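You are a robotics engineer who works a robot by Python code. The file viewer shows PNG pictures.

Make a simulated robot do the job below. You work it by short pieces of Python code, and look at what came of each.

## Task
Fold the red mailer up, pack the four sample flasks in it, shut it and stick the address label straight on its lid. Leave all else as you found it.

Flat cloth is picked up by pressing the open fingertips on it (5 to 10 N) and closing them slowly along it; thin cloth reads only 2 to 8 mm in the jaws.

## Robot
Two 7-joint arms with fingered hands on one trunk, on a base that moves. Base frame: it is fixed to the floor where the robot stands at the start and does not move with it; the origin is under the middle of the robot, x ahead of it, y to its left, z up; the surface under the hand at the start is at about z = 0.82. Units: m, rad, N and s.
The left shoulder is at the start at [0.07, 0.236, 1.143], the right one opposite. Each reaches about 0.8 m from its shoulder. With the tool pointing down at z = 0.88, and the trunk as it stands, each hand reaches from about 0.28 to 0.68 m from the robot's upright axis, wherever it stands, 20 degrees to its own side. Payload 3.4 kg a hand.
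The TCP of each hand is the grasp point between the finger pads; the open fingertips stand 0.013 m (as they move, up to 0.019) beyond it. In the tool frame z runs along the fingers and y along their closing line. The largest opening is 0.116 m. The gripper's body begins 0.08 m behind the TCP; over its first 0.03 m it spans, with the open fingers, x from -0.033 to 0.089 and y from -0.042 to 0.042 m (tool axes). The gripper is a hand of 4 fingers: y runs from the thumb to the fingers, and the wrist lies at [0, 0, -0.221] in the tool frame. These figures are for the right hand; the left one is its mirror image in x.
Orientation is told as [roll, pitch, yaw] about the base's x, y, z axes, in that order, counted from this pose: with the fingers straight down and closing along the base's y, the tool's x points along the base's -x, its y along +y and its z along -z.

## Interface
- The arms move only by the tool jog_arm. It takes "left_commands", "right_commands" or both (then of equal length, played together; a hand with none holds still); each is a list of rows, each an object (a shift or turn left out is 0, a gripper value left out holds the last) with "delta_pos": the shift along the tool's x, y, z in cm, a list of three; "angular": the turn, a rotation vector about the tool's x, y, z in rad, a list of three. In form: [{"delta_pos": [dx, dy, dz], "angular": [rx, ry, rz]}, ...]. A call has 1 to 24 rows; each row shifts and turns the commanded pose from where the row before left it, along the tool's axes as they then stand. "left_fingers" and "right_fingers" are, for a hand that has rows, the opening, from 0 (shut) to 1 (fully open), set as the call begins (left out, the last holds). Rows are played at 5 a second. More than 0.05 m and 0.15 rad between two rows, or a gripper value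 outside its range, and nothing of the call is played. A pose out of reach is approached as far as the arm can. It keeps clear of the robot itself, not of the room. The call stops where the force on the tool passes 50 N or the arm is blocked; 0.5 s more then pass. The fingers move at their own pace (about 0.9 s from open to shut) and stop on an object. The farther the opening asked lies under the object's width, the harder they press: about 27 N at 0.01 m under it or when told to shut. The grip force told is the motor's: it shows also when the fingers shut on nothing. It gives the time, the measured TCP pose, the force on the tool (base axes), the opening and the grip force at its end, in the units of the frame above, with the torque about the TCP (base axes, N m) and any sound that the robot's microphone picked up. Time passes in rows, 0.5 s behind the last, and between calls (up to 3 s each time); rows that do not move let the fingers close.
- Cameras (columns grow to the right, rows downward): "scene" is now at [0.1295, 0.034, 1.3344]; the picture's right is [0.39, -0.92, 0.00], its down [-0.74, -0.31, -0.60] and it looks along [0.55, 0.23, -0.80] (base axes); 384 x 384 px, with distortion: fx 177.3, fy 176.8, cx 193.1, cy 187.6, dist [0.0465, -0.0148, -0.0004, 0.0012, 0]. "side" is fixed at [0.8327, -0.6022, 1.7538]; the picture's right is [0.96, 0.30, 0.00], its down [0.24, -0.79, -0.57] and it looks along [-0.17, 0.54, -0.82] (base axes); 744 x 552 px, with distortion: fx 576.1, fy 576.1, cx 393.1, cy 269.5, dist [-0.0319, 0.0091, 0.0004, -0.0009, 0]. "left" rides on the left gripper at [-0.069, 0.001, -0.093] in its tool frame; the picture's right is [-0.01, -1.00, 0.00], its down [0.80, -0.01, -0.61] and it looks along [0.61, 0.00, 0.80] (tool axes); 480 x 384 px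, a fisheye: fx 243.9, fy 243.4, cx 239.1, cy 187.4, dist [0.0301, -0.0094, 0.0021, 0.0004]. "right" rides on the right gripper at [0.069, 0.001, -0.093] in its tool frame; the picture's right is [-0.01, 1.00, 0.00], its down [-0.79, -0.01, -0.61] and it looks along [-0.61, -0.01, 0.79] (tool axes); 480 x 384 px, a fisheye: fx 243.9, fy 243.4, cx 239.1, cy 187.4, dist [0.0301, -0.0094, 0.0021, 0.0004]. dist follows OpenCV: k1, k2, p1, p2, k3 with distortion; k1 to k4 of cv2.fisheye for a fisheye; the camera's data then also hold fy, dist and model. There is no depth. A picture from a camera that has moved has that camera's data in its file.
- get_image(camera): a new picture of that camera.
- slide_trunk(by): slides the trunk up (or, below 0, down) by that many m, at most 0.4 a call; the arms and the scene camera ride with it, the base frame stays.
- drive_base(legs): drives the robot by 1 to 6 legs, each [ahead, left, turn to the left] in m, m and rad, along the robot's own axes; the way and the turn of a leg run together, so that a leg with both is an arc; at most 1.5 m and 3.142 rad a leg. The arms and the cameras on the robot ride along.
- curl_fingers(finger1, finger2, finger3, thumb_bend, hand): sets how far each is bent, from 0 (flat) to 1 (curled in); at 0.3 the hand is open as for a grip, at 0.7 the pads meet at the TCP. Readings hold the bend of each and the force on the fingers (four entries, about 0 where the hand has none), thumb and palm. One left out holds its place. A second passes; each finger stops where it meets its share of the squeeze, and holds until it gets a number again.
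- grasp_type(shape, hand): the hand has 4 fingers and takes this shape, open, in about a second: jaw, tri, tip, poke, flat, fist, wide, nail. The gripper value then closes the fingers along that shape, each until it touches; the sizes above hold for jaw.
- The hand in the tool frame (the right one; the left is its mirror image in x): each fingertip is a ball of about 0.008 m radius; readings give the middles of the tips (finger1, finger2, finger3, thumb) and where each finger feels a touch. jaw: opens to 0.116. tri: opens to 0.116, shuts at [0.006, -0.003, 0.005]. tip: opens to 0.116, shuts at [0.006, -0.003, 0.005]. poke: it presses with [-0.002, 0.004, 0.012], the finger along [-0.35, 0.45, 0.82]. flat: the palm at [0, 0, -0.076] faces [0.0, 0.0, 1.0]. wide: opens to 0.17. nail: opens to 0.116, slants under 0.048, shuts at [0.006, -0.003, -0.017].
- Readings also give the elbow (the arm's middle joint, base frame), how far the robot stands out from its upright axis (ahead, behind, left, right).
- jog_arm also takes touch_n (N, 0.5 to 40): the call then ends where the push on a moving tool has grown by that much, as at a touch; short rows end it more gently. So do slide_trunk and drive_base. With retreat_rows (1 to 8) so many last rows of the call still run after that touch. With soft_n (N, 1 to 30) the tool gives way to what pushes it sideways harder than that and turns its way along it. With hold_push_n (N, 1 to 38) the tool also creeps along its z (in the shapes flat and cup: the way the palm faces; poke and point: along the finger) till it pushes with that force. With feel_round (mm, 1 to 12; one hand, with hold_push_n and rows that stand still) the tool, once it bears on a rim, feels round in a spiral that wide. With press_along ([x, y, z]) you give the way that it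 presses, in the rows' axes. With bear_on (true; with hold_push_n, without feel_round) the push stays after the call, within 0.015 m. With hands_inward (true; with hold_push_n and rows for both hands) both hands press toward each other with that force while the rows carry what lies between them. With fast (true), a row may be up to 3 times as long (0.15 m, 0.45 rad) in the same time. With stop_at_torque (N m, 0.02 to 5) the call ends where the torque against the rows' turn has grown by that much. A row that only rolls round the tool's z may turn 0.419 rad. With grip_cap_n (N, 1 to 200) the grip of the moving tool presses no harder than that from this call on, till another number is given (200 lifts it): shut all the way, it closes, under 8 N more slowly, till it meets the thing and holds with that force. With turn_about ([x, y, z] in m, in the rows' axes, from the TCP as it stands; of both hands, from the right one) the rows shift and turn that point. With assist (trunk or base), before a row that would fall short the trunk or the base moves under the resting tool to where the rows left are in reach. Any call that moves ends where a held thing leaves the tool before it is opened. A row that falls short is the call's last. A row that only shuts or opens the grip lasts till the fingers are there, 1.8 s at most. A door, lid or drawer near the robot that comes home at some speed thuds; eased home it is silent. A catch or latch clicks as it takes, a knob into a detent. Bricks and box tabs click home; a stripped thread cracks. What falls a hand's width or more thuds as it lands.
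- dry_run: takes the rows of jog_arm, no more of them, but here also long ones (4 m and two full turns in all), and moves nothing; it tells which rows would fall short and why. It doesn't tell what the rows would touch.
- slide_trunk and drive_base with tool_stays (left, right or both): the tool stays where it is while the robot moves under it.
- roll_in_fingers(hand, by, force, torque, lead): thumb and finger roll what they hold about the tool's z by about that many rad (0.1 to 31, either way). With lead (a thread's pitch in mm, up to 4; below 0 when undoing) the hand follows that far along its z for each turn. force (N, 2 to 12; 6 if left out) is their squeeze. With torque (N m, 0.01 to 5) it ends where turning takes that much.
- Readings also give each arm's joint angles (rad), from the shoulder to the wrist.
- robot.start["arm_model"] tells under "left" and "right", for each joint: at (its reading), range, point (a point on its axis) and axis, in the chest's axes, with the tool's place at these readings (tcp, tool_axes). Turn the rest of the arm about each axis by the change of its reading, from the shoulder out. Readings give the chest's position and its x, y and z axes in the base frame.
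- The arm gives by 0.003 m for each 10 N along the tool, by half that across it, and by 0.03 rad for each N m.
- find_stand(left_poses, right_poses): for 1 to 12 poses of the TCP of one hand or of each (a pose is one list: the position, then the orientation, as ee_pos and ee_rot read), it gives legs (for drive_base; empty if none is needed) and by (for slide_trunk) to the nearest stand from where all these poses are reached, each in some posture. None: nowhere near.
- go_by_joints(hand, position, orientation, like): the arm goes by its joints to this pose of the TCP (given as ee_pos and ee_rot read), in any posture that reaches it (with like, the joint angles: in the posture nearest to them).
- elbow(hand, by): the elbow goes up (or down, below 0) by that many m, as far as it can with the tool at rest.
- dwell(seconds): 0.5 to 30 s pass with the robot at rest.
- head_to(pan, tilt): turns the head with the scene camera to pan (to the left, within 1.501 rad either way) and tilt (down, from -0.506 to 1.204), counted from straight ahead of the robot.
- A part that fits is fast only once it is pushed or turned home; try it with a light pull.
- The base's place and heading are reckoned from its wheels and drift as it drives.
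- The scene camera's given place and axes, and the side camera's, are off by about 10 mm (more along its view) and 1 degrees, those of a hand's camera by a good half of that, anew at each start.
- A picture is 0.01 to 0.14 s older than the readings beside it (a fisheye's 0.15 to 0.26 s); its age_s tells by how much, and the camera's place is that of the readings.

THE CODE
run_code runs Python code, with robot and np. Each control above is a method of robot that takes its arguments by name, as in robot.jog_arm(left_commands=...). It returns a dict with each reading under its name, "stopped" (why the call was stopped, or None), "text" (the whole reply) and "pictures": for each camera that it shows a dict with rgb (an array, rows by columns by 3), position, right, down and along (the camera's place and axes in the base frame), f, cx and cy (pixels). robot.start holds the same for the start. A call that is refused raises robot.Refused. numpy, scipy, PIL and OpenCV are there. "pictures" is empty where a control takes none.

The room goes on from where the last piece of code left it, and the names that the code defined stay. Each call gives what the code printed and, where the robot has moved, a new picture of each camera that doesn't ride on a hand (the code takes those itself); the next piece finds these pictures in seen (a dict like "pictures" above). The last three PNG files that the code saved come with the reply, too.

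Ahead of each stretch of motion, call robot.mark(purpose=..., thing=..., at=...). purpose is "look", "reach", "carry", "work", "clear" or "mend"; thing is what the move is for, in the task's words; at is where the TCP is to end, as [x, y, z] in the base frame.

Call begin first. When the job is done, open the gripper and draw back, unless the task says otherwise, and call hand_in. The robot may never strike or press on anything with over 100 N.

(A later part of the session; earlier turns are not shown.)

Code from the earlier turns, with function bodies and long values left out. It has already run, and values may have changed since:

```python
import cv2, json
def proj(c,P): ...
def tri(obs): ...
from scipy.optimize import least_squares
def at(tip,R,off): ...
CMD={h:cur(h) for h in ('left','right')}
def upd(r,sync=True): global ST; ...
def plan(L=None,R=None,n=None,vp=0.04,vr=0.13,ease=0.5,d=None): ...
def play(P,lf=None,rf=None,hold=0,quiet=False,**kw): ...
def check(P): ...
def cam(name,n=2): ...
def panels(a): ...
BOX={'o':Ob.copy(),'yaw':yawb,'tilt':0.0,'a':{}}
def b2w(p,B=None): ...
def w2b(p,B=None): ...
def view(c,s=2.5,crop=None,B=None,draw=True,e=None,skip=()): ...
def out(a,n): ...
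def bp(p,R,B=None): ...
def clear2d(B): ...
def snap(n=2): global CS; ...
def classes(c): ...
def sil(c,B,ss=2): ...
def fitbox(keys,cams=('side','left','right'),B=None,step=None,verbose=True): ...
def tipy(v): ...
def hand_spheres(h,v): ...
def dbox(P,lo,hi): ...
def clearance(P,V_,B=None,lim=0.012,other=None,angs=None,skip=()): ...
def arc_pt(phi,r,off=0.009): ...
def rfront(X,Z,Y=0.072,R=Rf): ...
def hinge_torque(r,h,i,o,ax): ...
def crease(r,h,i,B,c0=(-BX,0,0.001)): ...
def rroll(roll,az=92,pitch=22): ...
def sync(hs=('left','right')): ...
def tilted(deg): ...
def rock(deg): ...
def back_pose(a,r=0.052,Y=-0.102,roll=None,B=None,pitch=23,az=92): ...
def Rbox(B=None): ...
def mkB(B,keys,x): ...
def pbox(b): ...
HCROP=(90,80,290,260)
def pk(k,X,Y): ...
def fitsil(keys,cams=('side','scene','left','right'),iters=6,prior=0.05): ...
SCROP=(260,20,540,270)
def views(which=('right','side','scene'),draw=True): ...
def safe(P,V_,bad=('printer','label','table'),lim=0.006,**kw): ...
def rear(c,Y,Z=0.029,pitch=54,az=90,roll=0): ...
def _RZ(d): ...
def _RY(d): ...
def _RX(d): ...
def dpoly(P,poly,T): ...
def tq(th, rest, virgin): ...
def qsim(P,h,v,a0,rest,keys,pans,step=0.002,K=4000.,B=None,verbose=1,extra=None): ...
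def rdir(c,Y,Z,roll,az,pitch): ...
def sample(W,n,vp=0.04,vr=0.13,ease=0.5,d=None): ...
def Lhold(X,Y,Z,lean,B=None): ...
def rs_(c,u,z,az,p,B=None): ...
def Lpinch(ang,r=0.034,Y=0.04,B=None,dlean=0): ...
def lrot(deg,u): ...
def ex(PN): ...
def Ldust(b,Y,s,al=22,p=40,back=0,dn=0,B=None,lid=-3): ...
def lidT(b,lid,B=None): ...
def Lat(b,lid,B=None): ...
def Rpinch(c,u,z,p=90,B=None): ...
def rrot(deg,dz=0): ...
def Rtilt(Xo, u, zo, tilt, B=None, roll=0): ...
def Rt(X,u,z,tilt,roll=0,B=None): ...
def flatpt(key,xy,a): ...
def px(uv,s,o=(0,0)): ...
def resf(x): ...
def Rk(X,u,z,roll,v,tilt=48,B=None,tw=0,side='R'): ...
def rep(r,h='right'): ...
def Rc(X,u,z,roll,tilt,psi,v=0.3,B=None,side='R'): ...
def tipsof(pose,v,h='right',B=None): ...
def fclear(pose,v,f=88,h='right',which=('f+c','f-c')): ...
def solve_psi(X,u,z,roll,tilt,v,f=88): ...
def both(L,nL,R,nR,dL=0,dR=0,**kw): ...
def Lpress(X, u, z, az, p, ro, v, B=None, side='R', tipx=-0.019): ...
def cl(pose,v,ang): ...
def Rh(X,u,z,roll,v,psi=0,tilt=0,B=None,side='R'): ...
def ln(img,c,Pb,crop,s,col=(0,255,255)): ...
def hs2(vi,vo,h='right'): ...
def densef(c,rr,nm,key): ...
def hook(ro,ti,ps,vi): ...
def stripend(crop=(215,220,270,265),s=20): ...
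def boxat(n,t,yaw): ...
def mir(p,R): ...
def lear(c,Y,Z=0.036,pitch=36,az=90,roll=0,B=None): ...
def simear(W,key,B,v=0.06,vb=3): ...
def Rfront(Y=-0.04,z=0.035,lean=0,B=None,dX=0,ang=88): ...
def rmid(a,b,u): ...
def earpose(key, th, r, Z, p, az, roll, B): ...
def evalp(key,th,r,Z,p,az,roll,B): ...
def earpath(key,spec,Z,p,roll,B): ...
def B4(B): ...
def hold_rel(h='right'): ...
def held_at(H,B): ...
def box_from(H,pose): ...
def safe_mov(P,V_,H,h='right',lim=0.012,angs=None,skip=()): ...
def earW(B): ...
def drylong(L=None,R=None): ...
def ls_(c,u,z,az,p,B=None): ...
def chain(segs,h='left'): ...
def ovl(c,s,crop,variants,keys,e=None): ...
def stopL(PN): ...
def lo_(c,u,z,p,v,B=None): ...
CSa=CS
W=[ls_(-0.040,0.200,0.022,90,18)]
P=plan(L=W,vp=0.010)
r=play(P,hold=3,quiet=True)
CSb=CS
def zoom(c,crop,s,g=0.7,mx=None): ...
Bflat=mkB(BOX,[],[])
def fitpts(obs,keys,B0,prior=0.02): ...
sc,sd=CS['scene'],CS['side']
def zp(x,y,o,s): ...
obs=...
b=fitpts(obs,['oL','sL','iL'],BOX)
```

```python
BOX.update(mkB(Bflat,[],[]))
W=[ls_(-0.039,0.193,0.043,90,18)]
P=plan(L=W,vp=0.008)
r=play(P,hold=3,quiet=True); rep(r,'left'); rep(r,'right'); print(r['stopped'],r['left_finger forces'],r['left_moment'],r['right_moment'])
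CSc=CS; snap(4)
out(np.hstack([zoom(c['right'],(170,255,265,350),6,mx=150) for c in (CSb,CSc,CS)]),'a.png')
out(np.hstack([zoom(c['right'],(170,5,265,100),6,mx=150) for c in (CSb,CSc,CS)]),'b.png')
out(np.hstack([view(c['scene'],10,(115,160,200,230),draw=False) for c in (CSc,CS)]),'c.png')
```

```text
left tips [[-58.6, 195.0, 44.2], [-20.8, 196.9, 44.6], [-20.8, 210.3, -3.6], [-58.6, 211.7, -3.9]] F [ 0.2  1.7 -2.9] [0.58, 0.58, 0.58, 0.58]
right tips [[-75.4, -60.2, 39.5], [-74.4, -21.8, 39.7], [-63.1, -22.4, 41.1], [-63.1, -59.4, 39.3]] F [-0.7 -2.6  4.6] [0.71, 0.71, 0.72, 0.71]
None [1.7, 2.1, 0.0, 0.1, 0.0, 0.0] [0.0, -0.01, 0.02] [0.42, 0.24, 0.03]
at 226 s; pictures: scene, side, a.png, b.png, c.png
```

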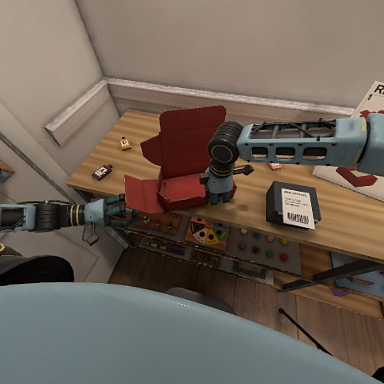

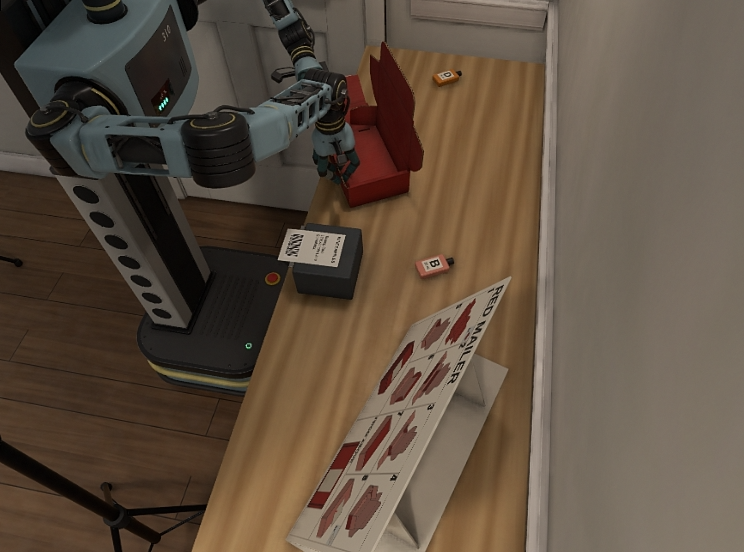

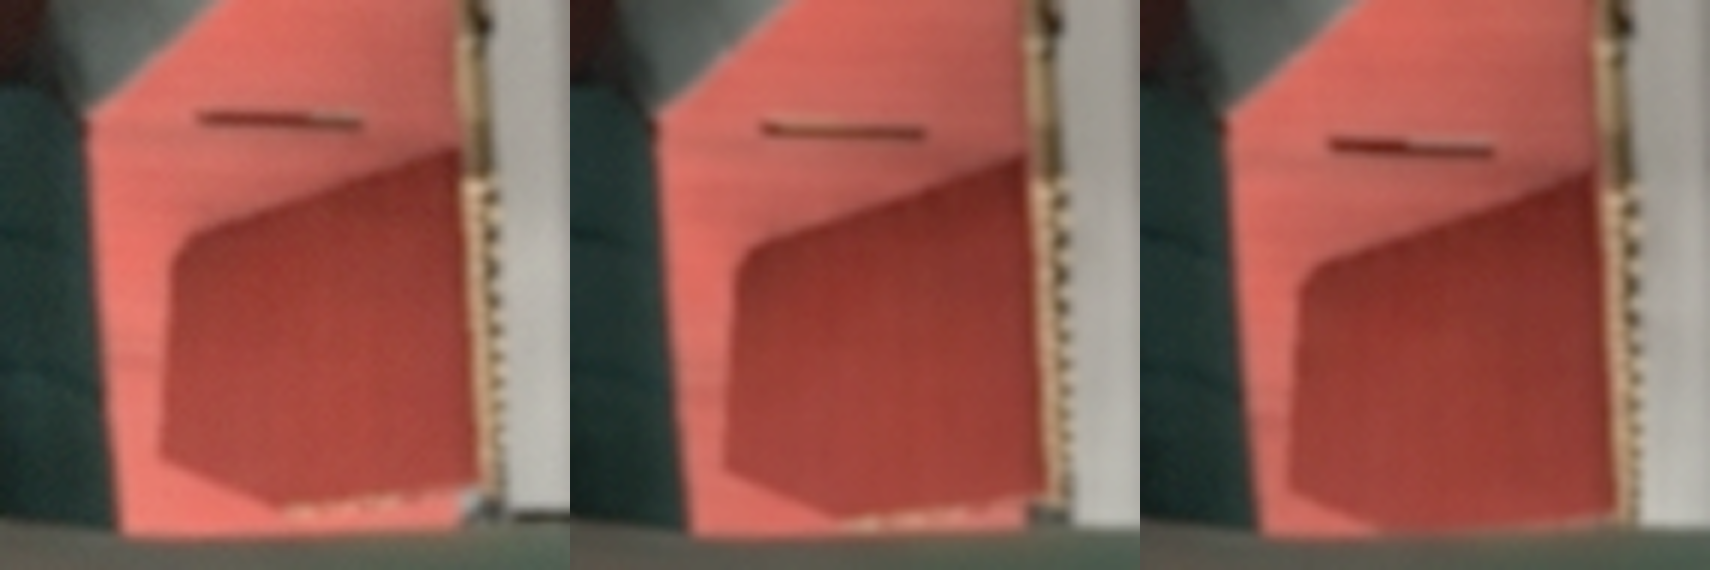

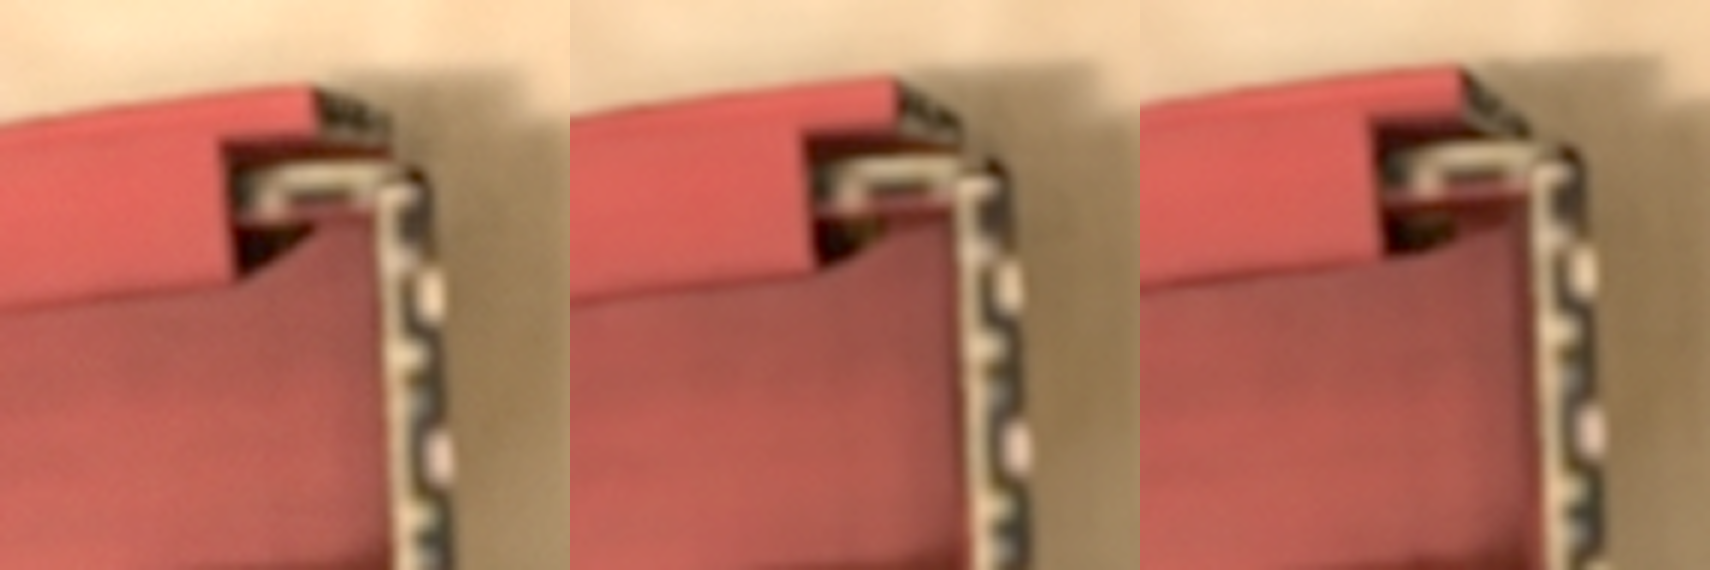

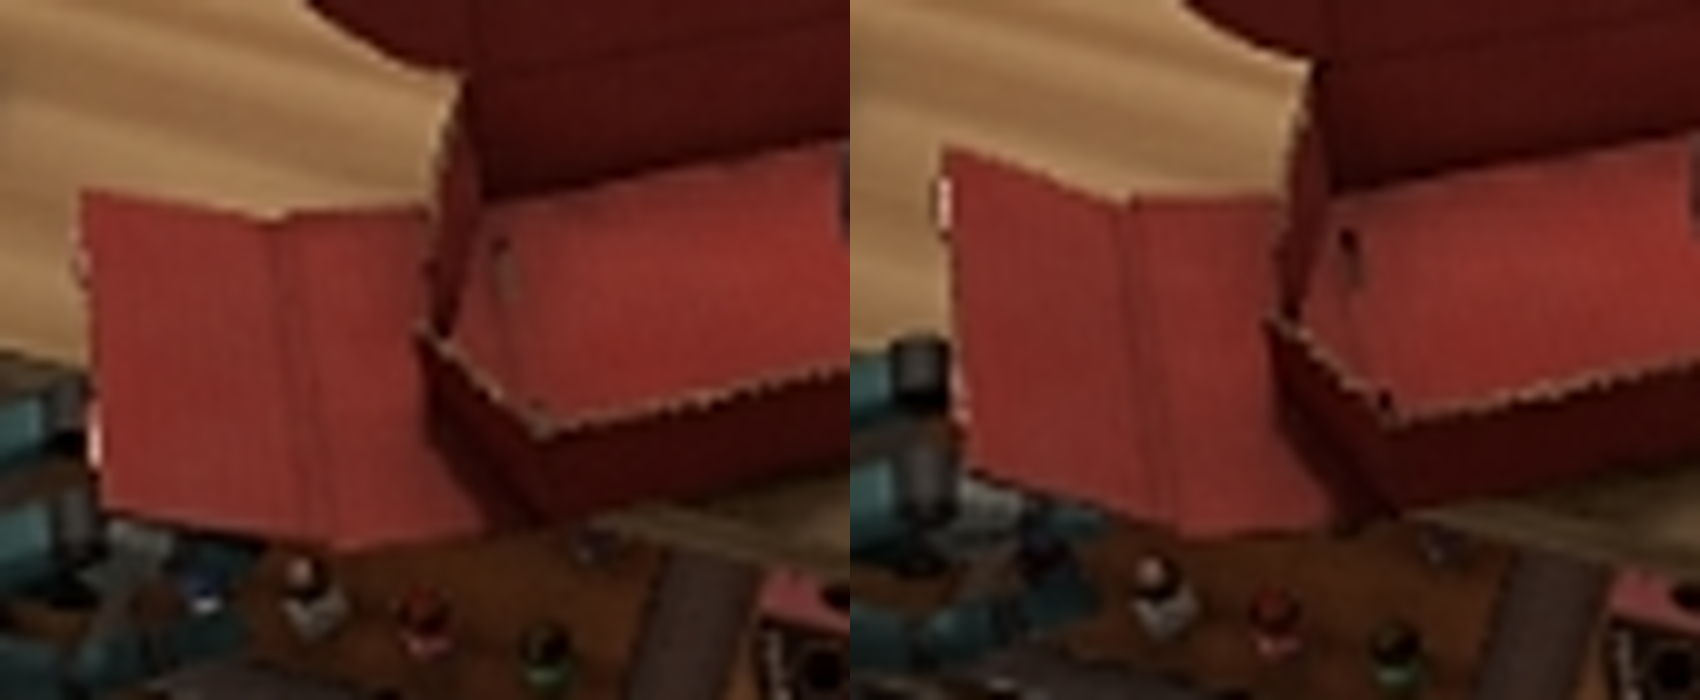

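```python
_hs0=hand_spheres
def hand_spheres(h,v):
    if not isinstance(v,tuple): return _hs0(h,v)
    a,r_,nm=_hs0(h,v[0]); b,_,_=_hs0(h,v[1]); m=np.array([n.startswith('f-') for n in nm]); a=a.copy(); a[m]=b[m]; return a,r_,nm
def Rhook(c,Yl,zl,p,az=82,v=0.75,B=None): return bp(*at([c,Yl,zl],rroll(0,az,p),[0,-tipy(v),0.005]),B)
BOX['a'].update(oL=0,sL=0,iL=0,efL=64,ebL=70)
for az in (90,84):
  for c in(-0.002,-0.008):
    H=Rhook(c,0.043,0.0104,73,az); print(az,c,tipsof(H,0.75))
    safe({'right':[H]},{'left':0.3,'right':0.75},show=0.01)
H=Rhook(-0.002,0.043,0.0104,73,90)
drylong(None,[(CMD['right'][0]+[0,0,0.05],CMD['right'][1]),Rhook(-0.015,0.03,0.085,76,88),H,Rhook(-0.002,0.043,0.0104,50,90),Rhook(-0.002,0.043,0.0104,35,90),Rhook(-0.002,0.043,0.0104,22,90)])
for p in(60,50,40,30,22):
    print(p); safe({'right':[Rhook(-0.002,0.043,0.0104,p,90)]},{'left':0.3,'right':(0.1,0.75)},show=0.012,angs=[dict(oL=90,sL=0,iL=0,efL=90,ebL=90)])
```

```text
90 -0.002 [[-21, 141, 41], [17, 141, 41], [17, 43, 10], [-21, 43, 10]]
{'r table:f-ctip': (0.0029, 0), 'r table:f-otip': (0.0029, 0), 'r base:f-cmid': (0.0077, 0), 'r base:f-ctip': (0.0004, 0), 'r base:f-omid': (0.0077, 0), 'r base:f-otip': (0.0004, 0), 'r efL:f+cmid': (0.0016, 0), 'r efL:f+ctip': (0.0045, 0), 'r ebL:f+omid': (0.0066, 0), 'r ebL:f+otip': (0.0094, 0), 'r tuck:wrist': (0.0087, 0), 'hands': (0.0356, 0, 'f+otip', 'f+ctip')}
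90 -0.008 [[-27, 141, 41], [11, 141, 41], [11, 43, 10], [-27, 43, 10]]
{'r table:f-ctip': (0.0029, 0), 'r table:f-otip': (0.0029, 0), 'r base:f-cmid': (0.0077, 0), 'r base:f-ctip': (0.0004, 0), 'r base:f-omid': (0.0077, 0), 'r base:f-otip': (0.0004, 0), 'r efL:f+cmid': (0.0033, 0), 'r efL:f+ctip': (0.0072, 0), 'r ebL:f+omid': (0.0055, 0), 'r ebL:f+otip': (0.0076, 0), 'hands': (0.036, 0, 'f+otip', 'f+ctip')}
84 -0.002 [[-11, 143, 41], [27, 139, 41], [17, 41, 10], [-21, 45, 10]]
{'r table:f-ctip': (0.0029, 0), 'r table:f-otip': (0.0029, 0), 'r base:f-cmid': (0.0077, 0), 'r base:f-ctip': (0.0004, 0), 'r base:f-omid': (0.0077, 0), 'r base:f-otip': (0.0004, 0), 'r efL:f+cmid': (0.0007, 0), 'r efL:f+ctip': (0.0027, 0), 'r ebL:f+omid': (0.0065, 0), 'hands': (0.035, 0, 'f+otip', 'f+ctip')}
84 -0.008 [[-17, 143, 41], [21, 139, 41], [11, 41, 10], [-27, 45, 10]]
{'r table:f-ctip': (0.0029, 0), 'r table:f-otip': (0.0029, 0), 'r base:f-cmid': (0.0077, 0), 'r base:f-ctip': (0.0004, 0), 'r base:f-omid': (0.0077, 0), 'r base:f-otip': (0.0004, 0), 'r efL:f+cmid': (0.0019, 0), 'r efL:f+ctip': (0.0039, 0), 'r ebL:f+omid': (0.005, 0), 'r ebL:f+otip': (0.0085, 0), 'hands': (0.0342, 0, 'f+otip', 'f+ctip')}
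every row is in reach
60
{'r table:f-cmid': (0.0092, 0), 'r table:f-ctip': (0.0029, 0), 'r table:f-omid': (0.0092, 0), 'r table:f-otip': (0.0029, 0), 'r base:f-cmid': (0.0067, 0), 'r base:f-ctip': (0.0004, 0), 'r base:f-omid': (0.0067, 0), 'r base:f-otip': (0.0004, 0), 'r efL:f+cmid': (-0.0074, 0), 'r efL:f+ctip': (-0.005, 0), 'r ebL:f+omid': (-0.0074, 0), 'r ebL:f+otip': (-0.005, 0), 'r tuck:wrist': (0.0086, 0), 'r oL:f+cmid': (-0.0069, 0), 'r oL:f+ctip': (-0.002, 0), 'r oL:f+omid': (-0.0069, 0), 'r oL:f+otip': (-0.002, 0), 'r sL:f+cmid': (-0.0094, 0), 'r sL:f+omid': (-0.0094, 0), 'r iL:f+cprox': (-0.0058, 0), 'r iL:f+cmid': (-0.0109, 0), 'r iL:f+oprox': (-0.0058, 0), 'r iL:f+omid': (-0.0109, 0), 'hands': (0.0744, 0, 'f+otip', 'f+cmid')}
50
{'r table:f-cmid': (0.0082, 0), 'r table:f-ctip': (0.0029, 0), 'r table:f-omid': (0.0082, 0), 'r table:f-otip': (0.0029, 0), 'r base:f-cmid': (0.0057, 0), 'r base:f-ctip': (0.0004, 0), 'r base:f-omid': (0.0057, 0), 'r base:f-otip': (0.0004, 0), 'r efL:f+cmid': (0.0017, 0), 'r efL:f+ctip': (0.0016, 0), 'r ebL:f+omid': (0.0027, 0), 'r ebL:f+otip': (0.0016, 0), 'r lid:wrist': (0.0119, 0), 'r tuck:wrist': (0.0085, 0), 'r oL:f+cmid': (0.0037, 0), 'r oL:f+ctip': (0.0046, 0), 'r oL:f+omid': (0.0037, 0), 'r oL:f+otip': (0.0046, 0), 'r sL:f+cmid': (0.0029, 0), 'r sL:f+ctip': (0.0099, 0), 'r sL:f+omid': (0.0029, 0), 'r sL:f+otip': (0.0099, 0), 'r iL:f+cprox': (0.0103, 0), 'r iL:f+cmid': (0.0004, 0), 'r iL:f+oprox': (0.0103, 0), 'r iL:f+omid': (0.0004, 0), 'hands': (0.0844, 0, 'f+otip', 'f+ctip')}
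40
{'r table:f-cmid': (0.007, 0), 'r table:f-ctip': (0.0029, 0), 'r table:f-omid': (0.007, 0), 'r table:f-otip': (0.0029, 0), 'r base:f-cmid': (0.0045, 0), 'r base:f-ctip': (0.0004, 0), 'r base:f-omid': (0.0045, 0), 'r base:f-otip': (0.0004, 0), 'r efL:f+ctip': (0.0099, 0), 'r ebL:f+otip': (0.0103, 0), 'r lid:wrist': (0.0083, 0), 'r tuck:wrist': (0.0085, 0), 'r dR:wrist': (0.0087, 0), 'hands': (0.0934, 0, 'f+otip', 'f+ctip')}
30
{'r table:f-cmid': (0.0057, 0), 'r table:f-ctip': (0.0029, 0), 'r table:f-omid': (0.0057, 0), 'r table:f-otip': (0.0029, 0), 'r base:f-cmid': (0.0032, 0), 'r base:f-ctip': (0.0004, 0), 'r base:f-omid': (0.0032, 0), 'r base:f-otip': (0.0004, 0), 'r dR:wrist': (0.008, 0), 'hands': (0.1038, 0, 'f+otip', 'f+ctip')}
22
{'r table:f-cmid': (0.0045, 0), 'r table:f-ctip': (0.0029, 0), 'r table:f-omid': (0.0045, 0), 'r table:f-otip': (0.0029, 0), 'r base:f-cmid': (0.002, 0), 'r base:f-ctip': (0.0004, 0), 'r base:f-omid': (0.002, 0), 'r base:f-otip': (0.0004, 0), 'r f:cam': (0.0116, 0), 'r dR:wrist': (0.0077, 0), 'hands': (0.1126, 0, 'f+otip', 'f+ctip')}
at 226 s; pictures: scene, side
```

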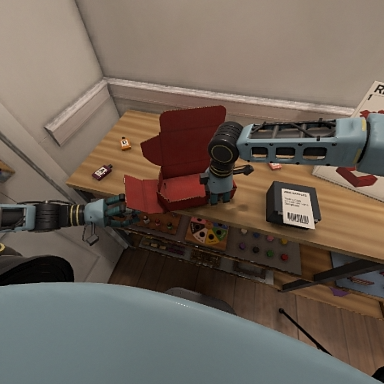

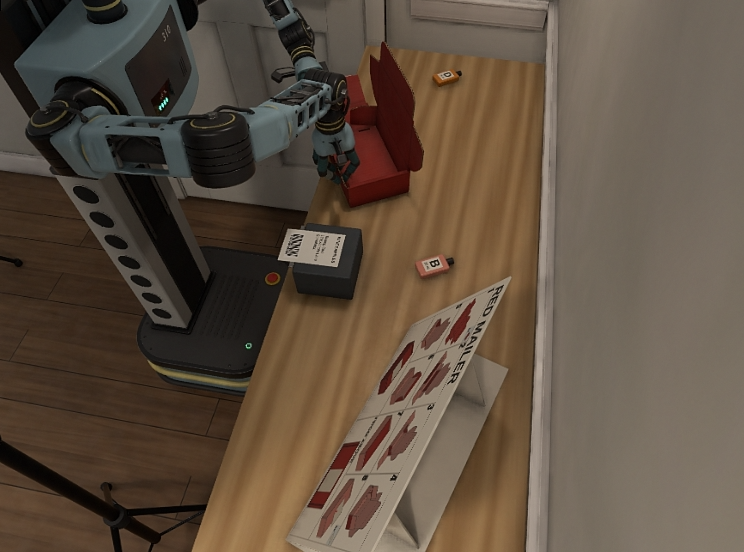

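```python
robot.mark(purpose='mend',thing='left side flap jammed under the ears',at=ls_(-0.041,0.208,-0.046,90,18)[0].round(3).tolist())
P=plan(L=[ls_(-0.041,0.203,0.0,90,18),ls_(-0.041,0.208,-0.046,90,18)],vp=0.02)
r=play(P,quiet=True); rep(r,'left'); rep(r,'right')
pr,Rr=CMD['right']; Hh=Rhook(-0.006,0.046,0.048,73,88)
WR=[(pr+[0,0,0.025],Rr),(pr+[0,0,0.05]+Rbox()@[0.003,0.003,0],rmid(Rr,Hh[1],0.05)),(b2w([-0.045,0.02,0.098]),rmid(Rr,Hh[1],0.55)),(Hh[0]+[0,0,0.018]+Rbox()@[-0.008,-0.012,0],rmid(Rr,Hh[1],0.95)),Hh]
P=plan(R=WR,vp=0.03)
print(len(P['right'])); ok=safe(P,{'left':0.3,'right':0.75},show=0.012); check(P)
```

```text
left tips [[-59.9, 207.4, -45.3], [-22.8, 207.3, -44.9], [-21.8, 223.0, -93.5], [-59.6, 224.4, -93.7]] F [-0.   0.1 -0.5] [0.58, 0.58, 0.58, 0.58]
right tips [[-76.2, -58.2, 38.4], [-75.1, -19.8, 38.0], [-63.3, -20.2, 38.7], [-63.8, -57.4, 38.2]] F [0.1 0.2 0.3] [0.71, 0.71, 0.72, 0.71]
15
{'hands': (0.1081, 14, 'f+omid', 'f+ctip')}
15 rows: every row is in reach
at 227 s; pictures: scene, side
```

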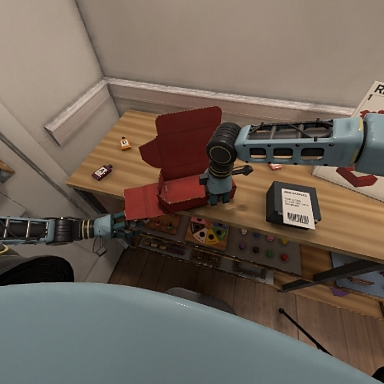

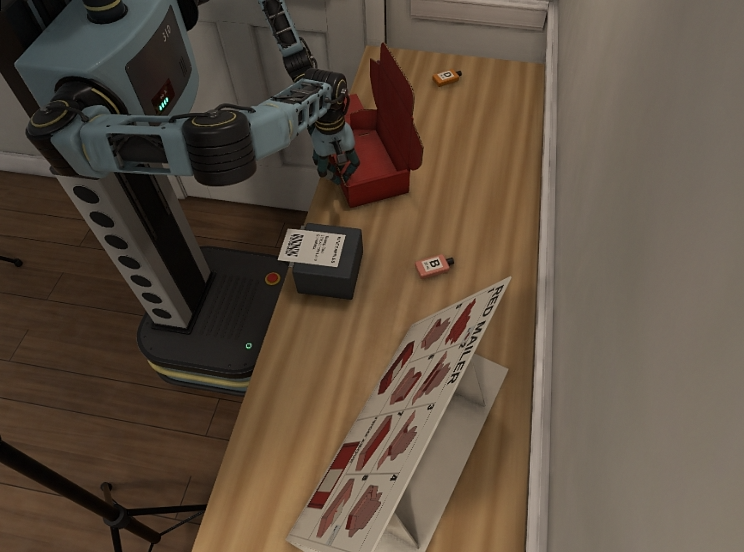

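```python
robot.mark(purpose='mend',thing='left ears of the red mailer',at=Hh[0].round(3).tolist())
r=play(P,rf=0.75,quiet=True); rep(r,'right'); print(r['stopped'])
snap(3)
fitsil(['x','y','yaw','b','lid'])
out(np.hstack([view(CS['side'],3,SCROP),view(CS['scene'],750/180,HCROP)[:750]]),'a.png')
out(np.hstack([view(CS['left'],1.8,e=None),view(CS['right'],1.8)]),'b.png')
```

```text
right tips [[-20.7, 146.0, 80.7], [16.8, 144.5, 80.4], [14.5, 46.6, 50.9], [-23.1, 48.1, 49.9]] F [-0.2  0.5 -0.4] [0.4, 0.4, 0.4, 0.4]
None
box n,t [0.5049 0.2082] dz 0.0005 yaw rel 27.2 tilt 0.0 roll 0.0 {'f': 87.3, 'efL': 64.0, 'efR': 90.0, 'b': 86.6, 'lid': 2.2, 'ebR': 90.0, 'tuck': 0.0, 'oR': 90.0, 'sR': 90.0, 'iR': 180.0, 'dL': 0.0, 'oL': 0.0, 'ebL': 70.0, 'sL': 0.0, 'iL': 0.0}
{'side': 128, 'scene': 167, 'left': 90, 'right': 82} rms 1.33
at 231 s; pictures: scene, side, a.png, b.png
```

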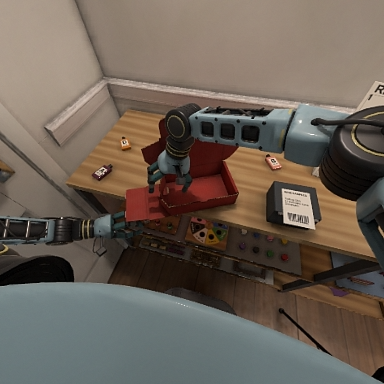

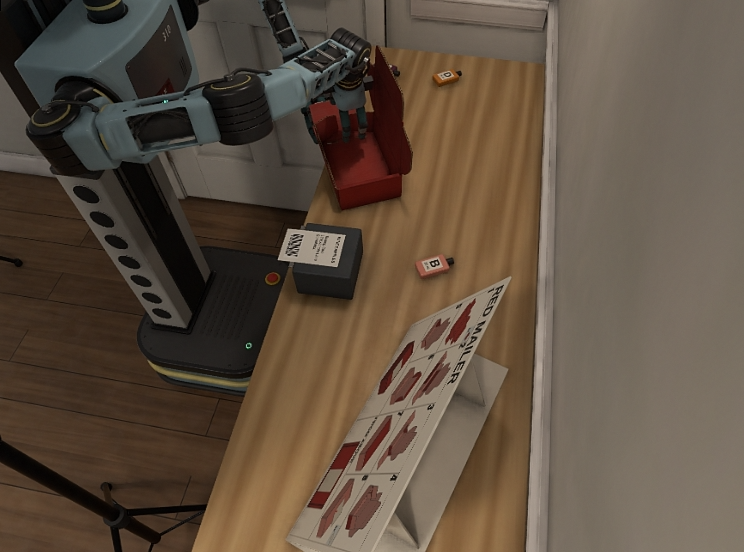

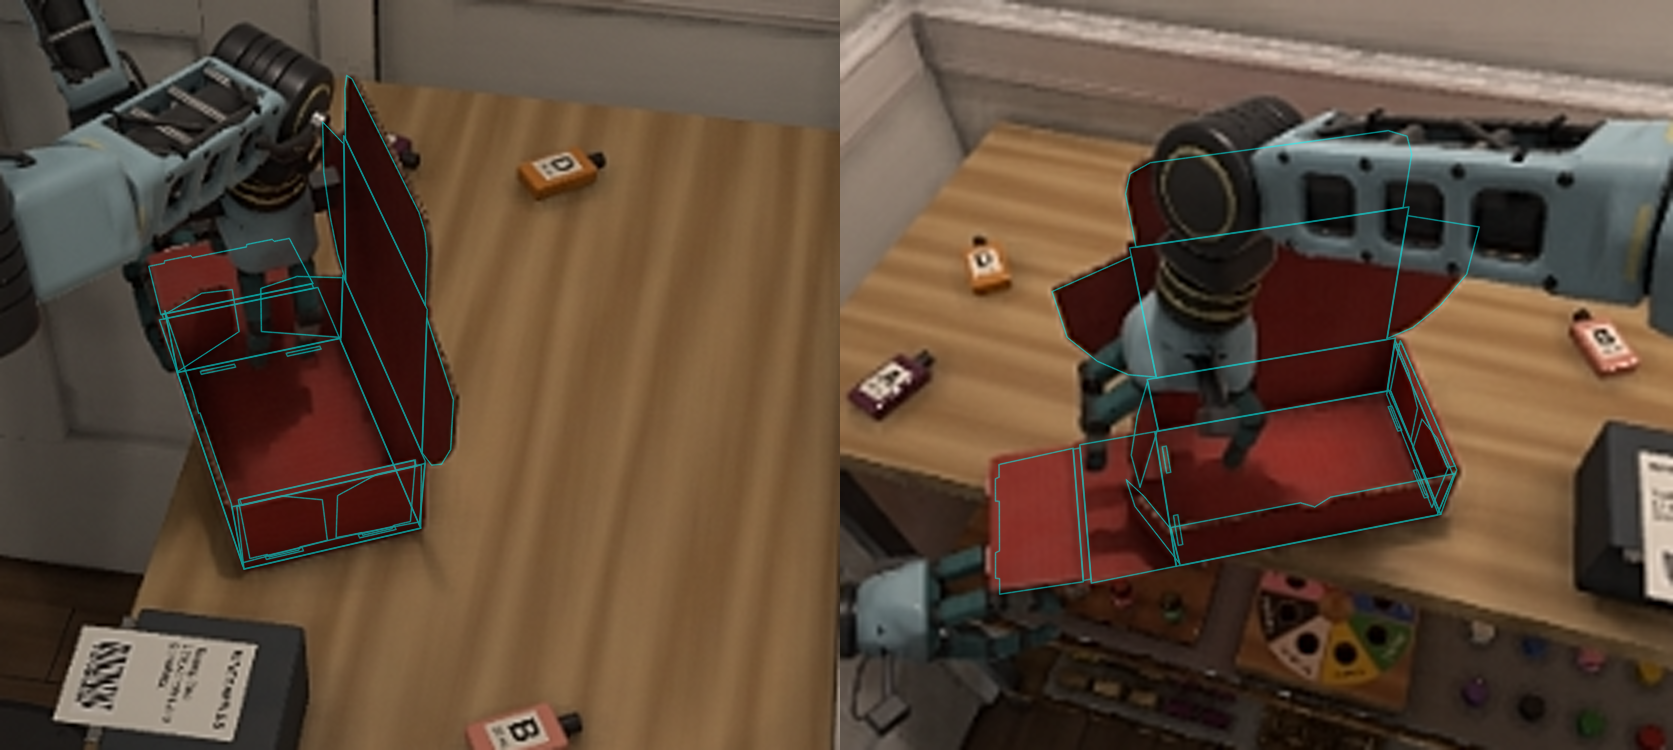

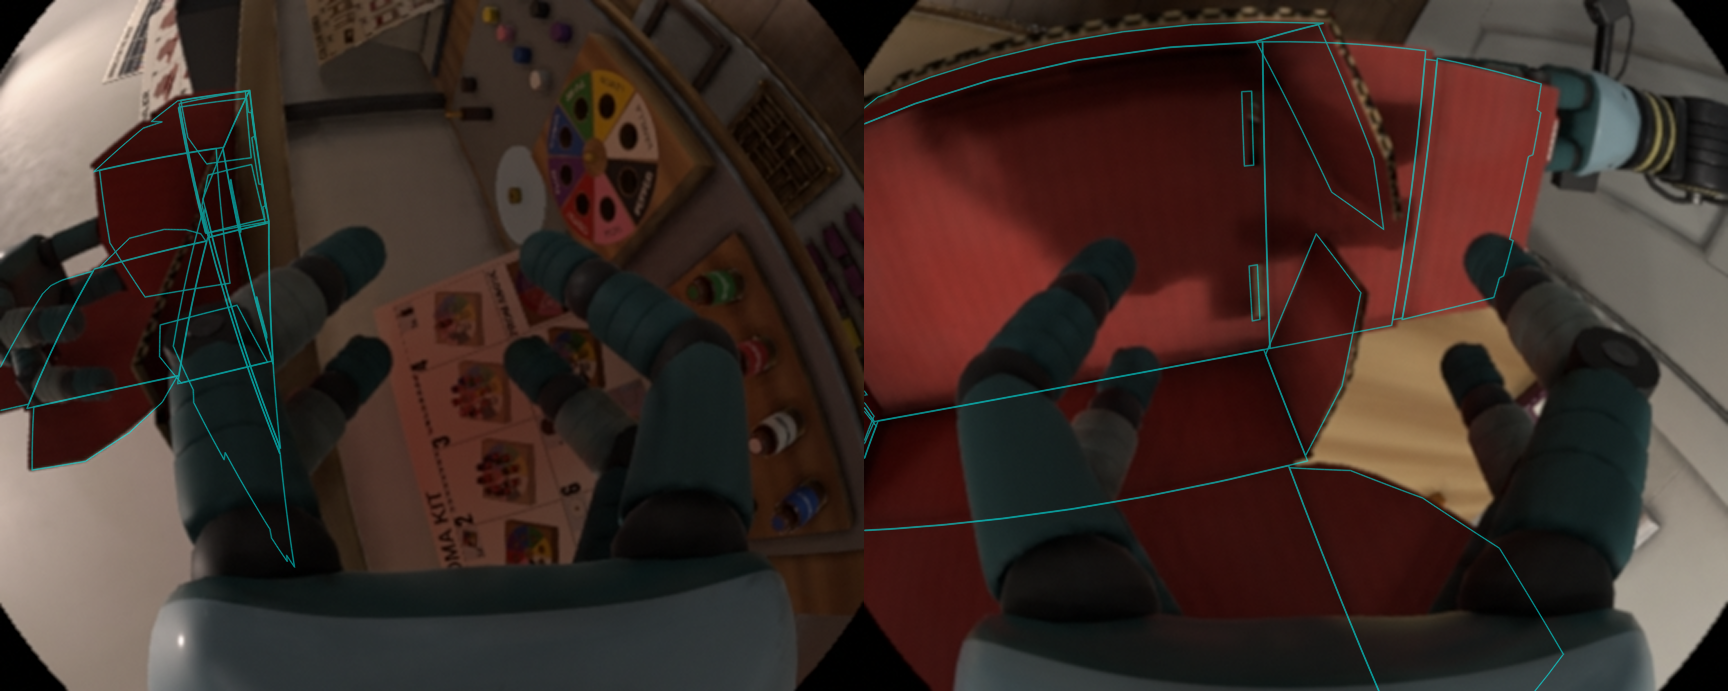

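```python
BOX['a'].update(efL=61,ebL=70,sL=5,iL=9)
H=Rhook(-0.005,0.048,0.0045,73,89)
P=plan(R=[Rhook(-0.005,0.048,0.025,73,89),H],n=7)
safe(P,{'left':0.3,'right':0.75},show=0.006)
r=play(P,hold=2,quiet=True); rep(r,'right'); print(r['stopped'],r['right_finger forces'])
snap(2)
out(np.hstack([view(CS['scene'],691/180,HCROP)[:691],view(CS['right'],1.8)]),'b.png')
```

```text
{'hands': (0.0822, 6, 'f+omid', 'f+ctip'), 'r base:f-ctip': (-0.0055, 6), 'r base:f-otip': (-0.0055, 6), 'r efL:f+cmid': (0.0027, 6), 'r table:f-ctip': (-0.003, 6), 'r table:f-otip': (-0.003, 6), 'r table:f-cmid': (0.0043, 6), 'r table:f-omid': (0.0043, 6), 'r base:f-cmid': (0.0018, 6), 'r base:f-omid': (0.0018, 6)}
right tips [[-23.9, 146.5, 38.8], [13.6, 145.6, 38.4], [11.7, 46.4, 9.7], [-25.1, 48.3, 9.2]] F [-0.4 -0.4  6.7] [0.4, 0.4, 0.4, 0.4]
None [0.1, 0.0, 5.6, 0.0, 3.3, 0.1]
at 233 s; pictures: scene, side, b.png
```

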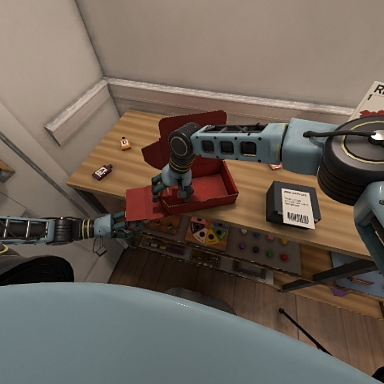

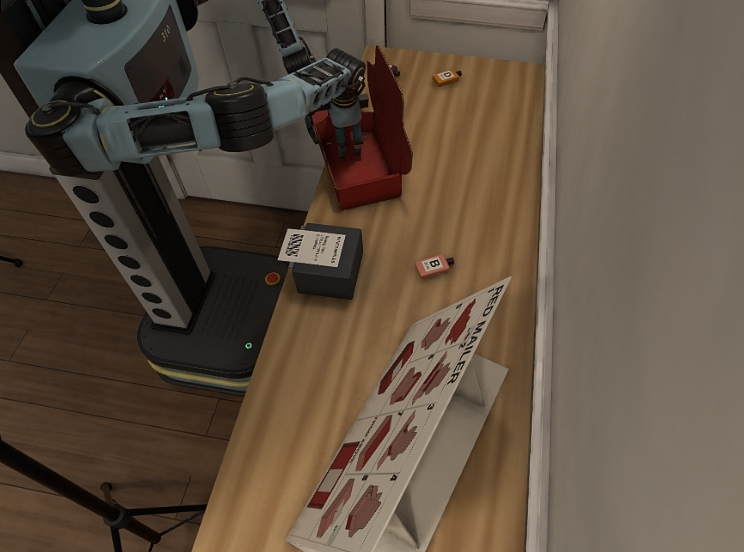

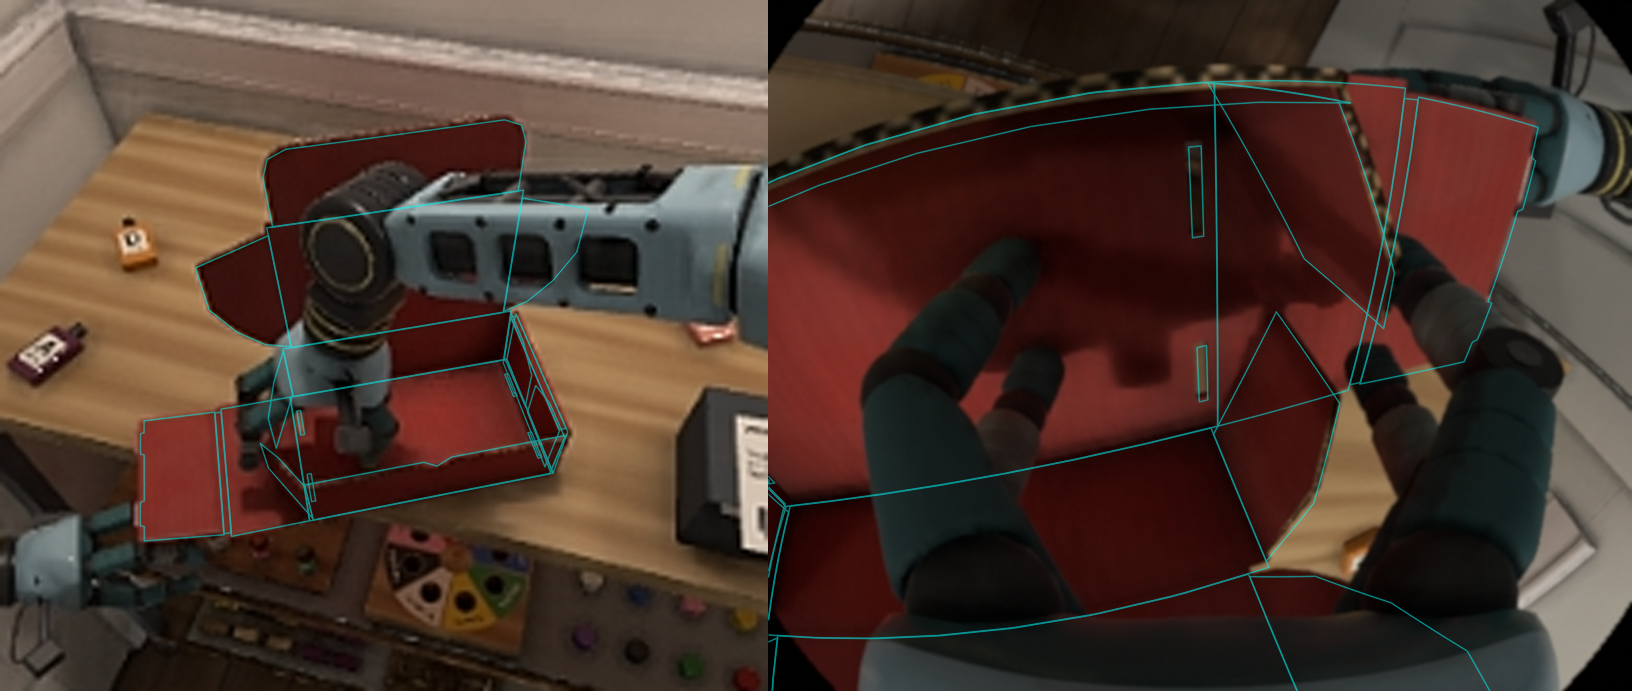

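```python
r=upd(robot.curl_fingers(hand='right',finger1=0.66,finger2=0.66),False); rep(r,'right'); print(r['stopped'],r['right_finger forces'])
snap(2); BOX['a'].update(efL=94,ebL=94)
out(np.hstack([view(CS['scene'],691/180,HCROP)[:691],view(CS['right'],1.8)]),'b.png')
LIFT=[(-0.038,0.205,-0.01,90,18),(-0.036,0.195,0.035,90,18),(-0.033,0.178,0.066,90,21),(-0.03,0.152,0.093,90,26),(-0.028,0.119,0.111,90,36),(-0.028,0.093,0.111,90,50)]
P=plan(L=[ls_(*a) for a in LIFT[:3]],vp=0.012)
safe(P,{'left':0.3,'right':(0.1,0.75)},skip=('oL','sL','iL','efL','ebL'),show=0.02)
```

```text
right tips [[-25.2, 114.1, 27.9], [13.0, 112.6, 29.1], [11.6, 46.5, 9.6], [-25.1, 48.5, 9.1]] F [-0.6 -0.   9. ] [0.64, 0.64, 0.4, 0.4]
None [0.3, 0.3, 4.5, 0.1, 3.8, 0.0]
{'hands': (0.0292, 9, 'f+otip', 'f+cmid')}
at 234 s; pictures: scene, side, b.png
```

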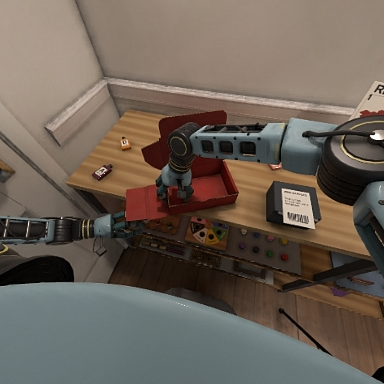

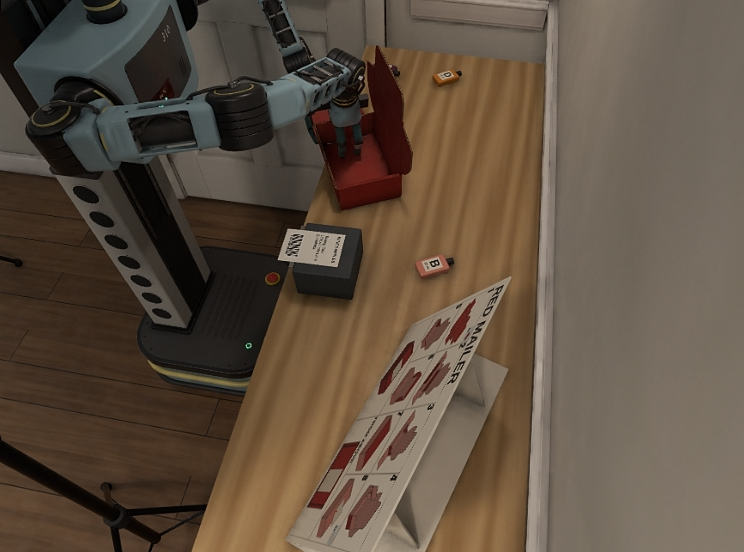

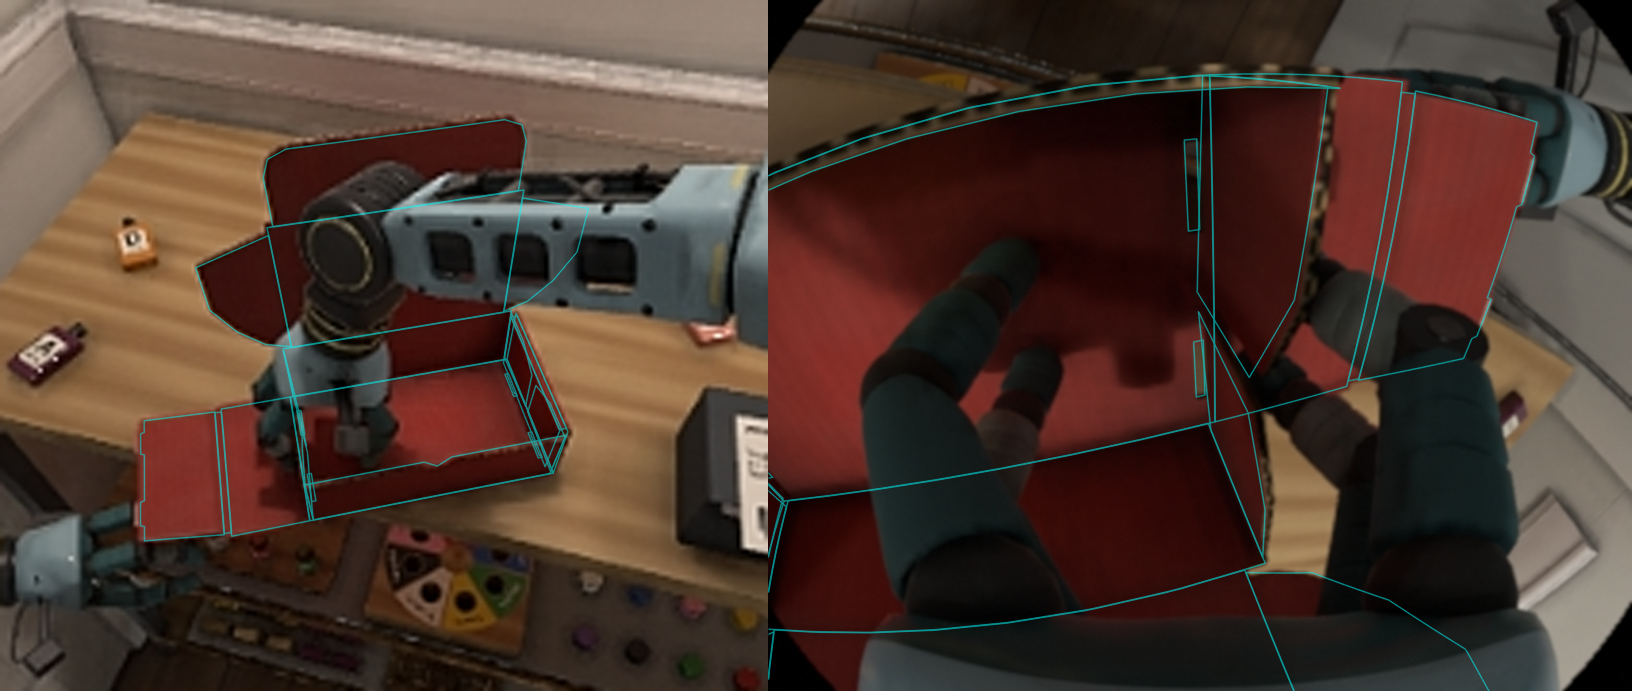

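```python
W=[ls_(-0.036,0.200,-0.02,90,18),ls_(-0.035,0.186,0.02,90,18),ls_(-0.033,0.174,0.05,90,19),ls_(-0.031,0.160,0.074,90,22)]
P=plan(L=W,vp=0.013)
ok=safe(P,{'left':0.3,'right':(0.1,0.75)},skip=('oL','sL','iL','efL','ebL'),show=0.02); print(ok,len(P['left']))
if ok:
    robot.mark(purpose='work',thing='left side flap of the red mailer',at=W[-1][0].round(3).tolist())
    r=play(P,quiet=True); rep(r,'left'); rep(r,'right'); print(r['stopped'],r['left_finger forces'],r['right_finger forces'])
    snap(2); BOX['a'].update(efL=92,ebL=92,oL=47,sL=10,iL=18)
    out(np.hstack([view(CS['side'],3,SCROP),view(CS['scene'],750/180,HCROP)[:750]]),'a.png')
    out(np.hstack([view(CS['left'],1.8,e=None),view(CS['right'],1.8)]),'b.png')
```

```text
{'hands': (0.0129, 10, 'f+otip', 'f+cmid'), 'l table:f+otip': (0.0158, 4), 'l table:f+omid': (0.0185, 3), 'l table:f-otip': (0.0125, 7), 'l table:f-omid': (0.0152, 8)}
True 11
left tips [[-50.7, 160.3, 75.9], [-13.4, 161.5, 76.3], [-12.4, 179.1, 29.4], [-50.2, 180.3, 29.2]] F [0.1 2.6 0.4] [0.58, 0.58, 0.58, 0.58]
right tips [[-24.7, 112.1, 28.1], [13.1, 110.8, 28.8], [11.7, 46.7, 9.6], [-25.0, 48.7, 9.1]] F [-1.1  0.1  9.3] [0.65, 0.65, 0.4, 0.4]
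None [0.8, 0.5, 0.1, 0.0, 0.0, 0.0] [0.3, 0.3, 4.6, 0.0, 3.9, 0.0]
at 237 s; pictures: scene, side, a.png, b.png
```

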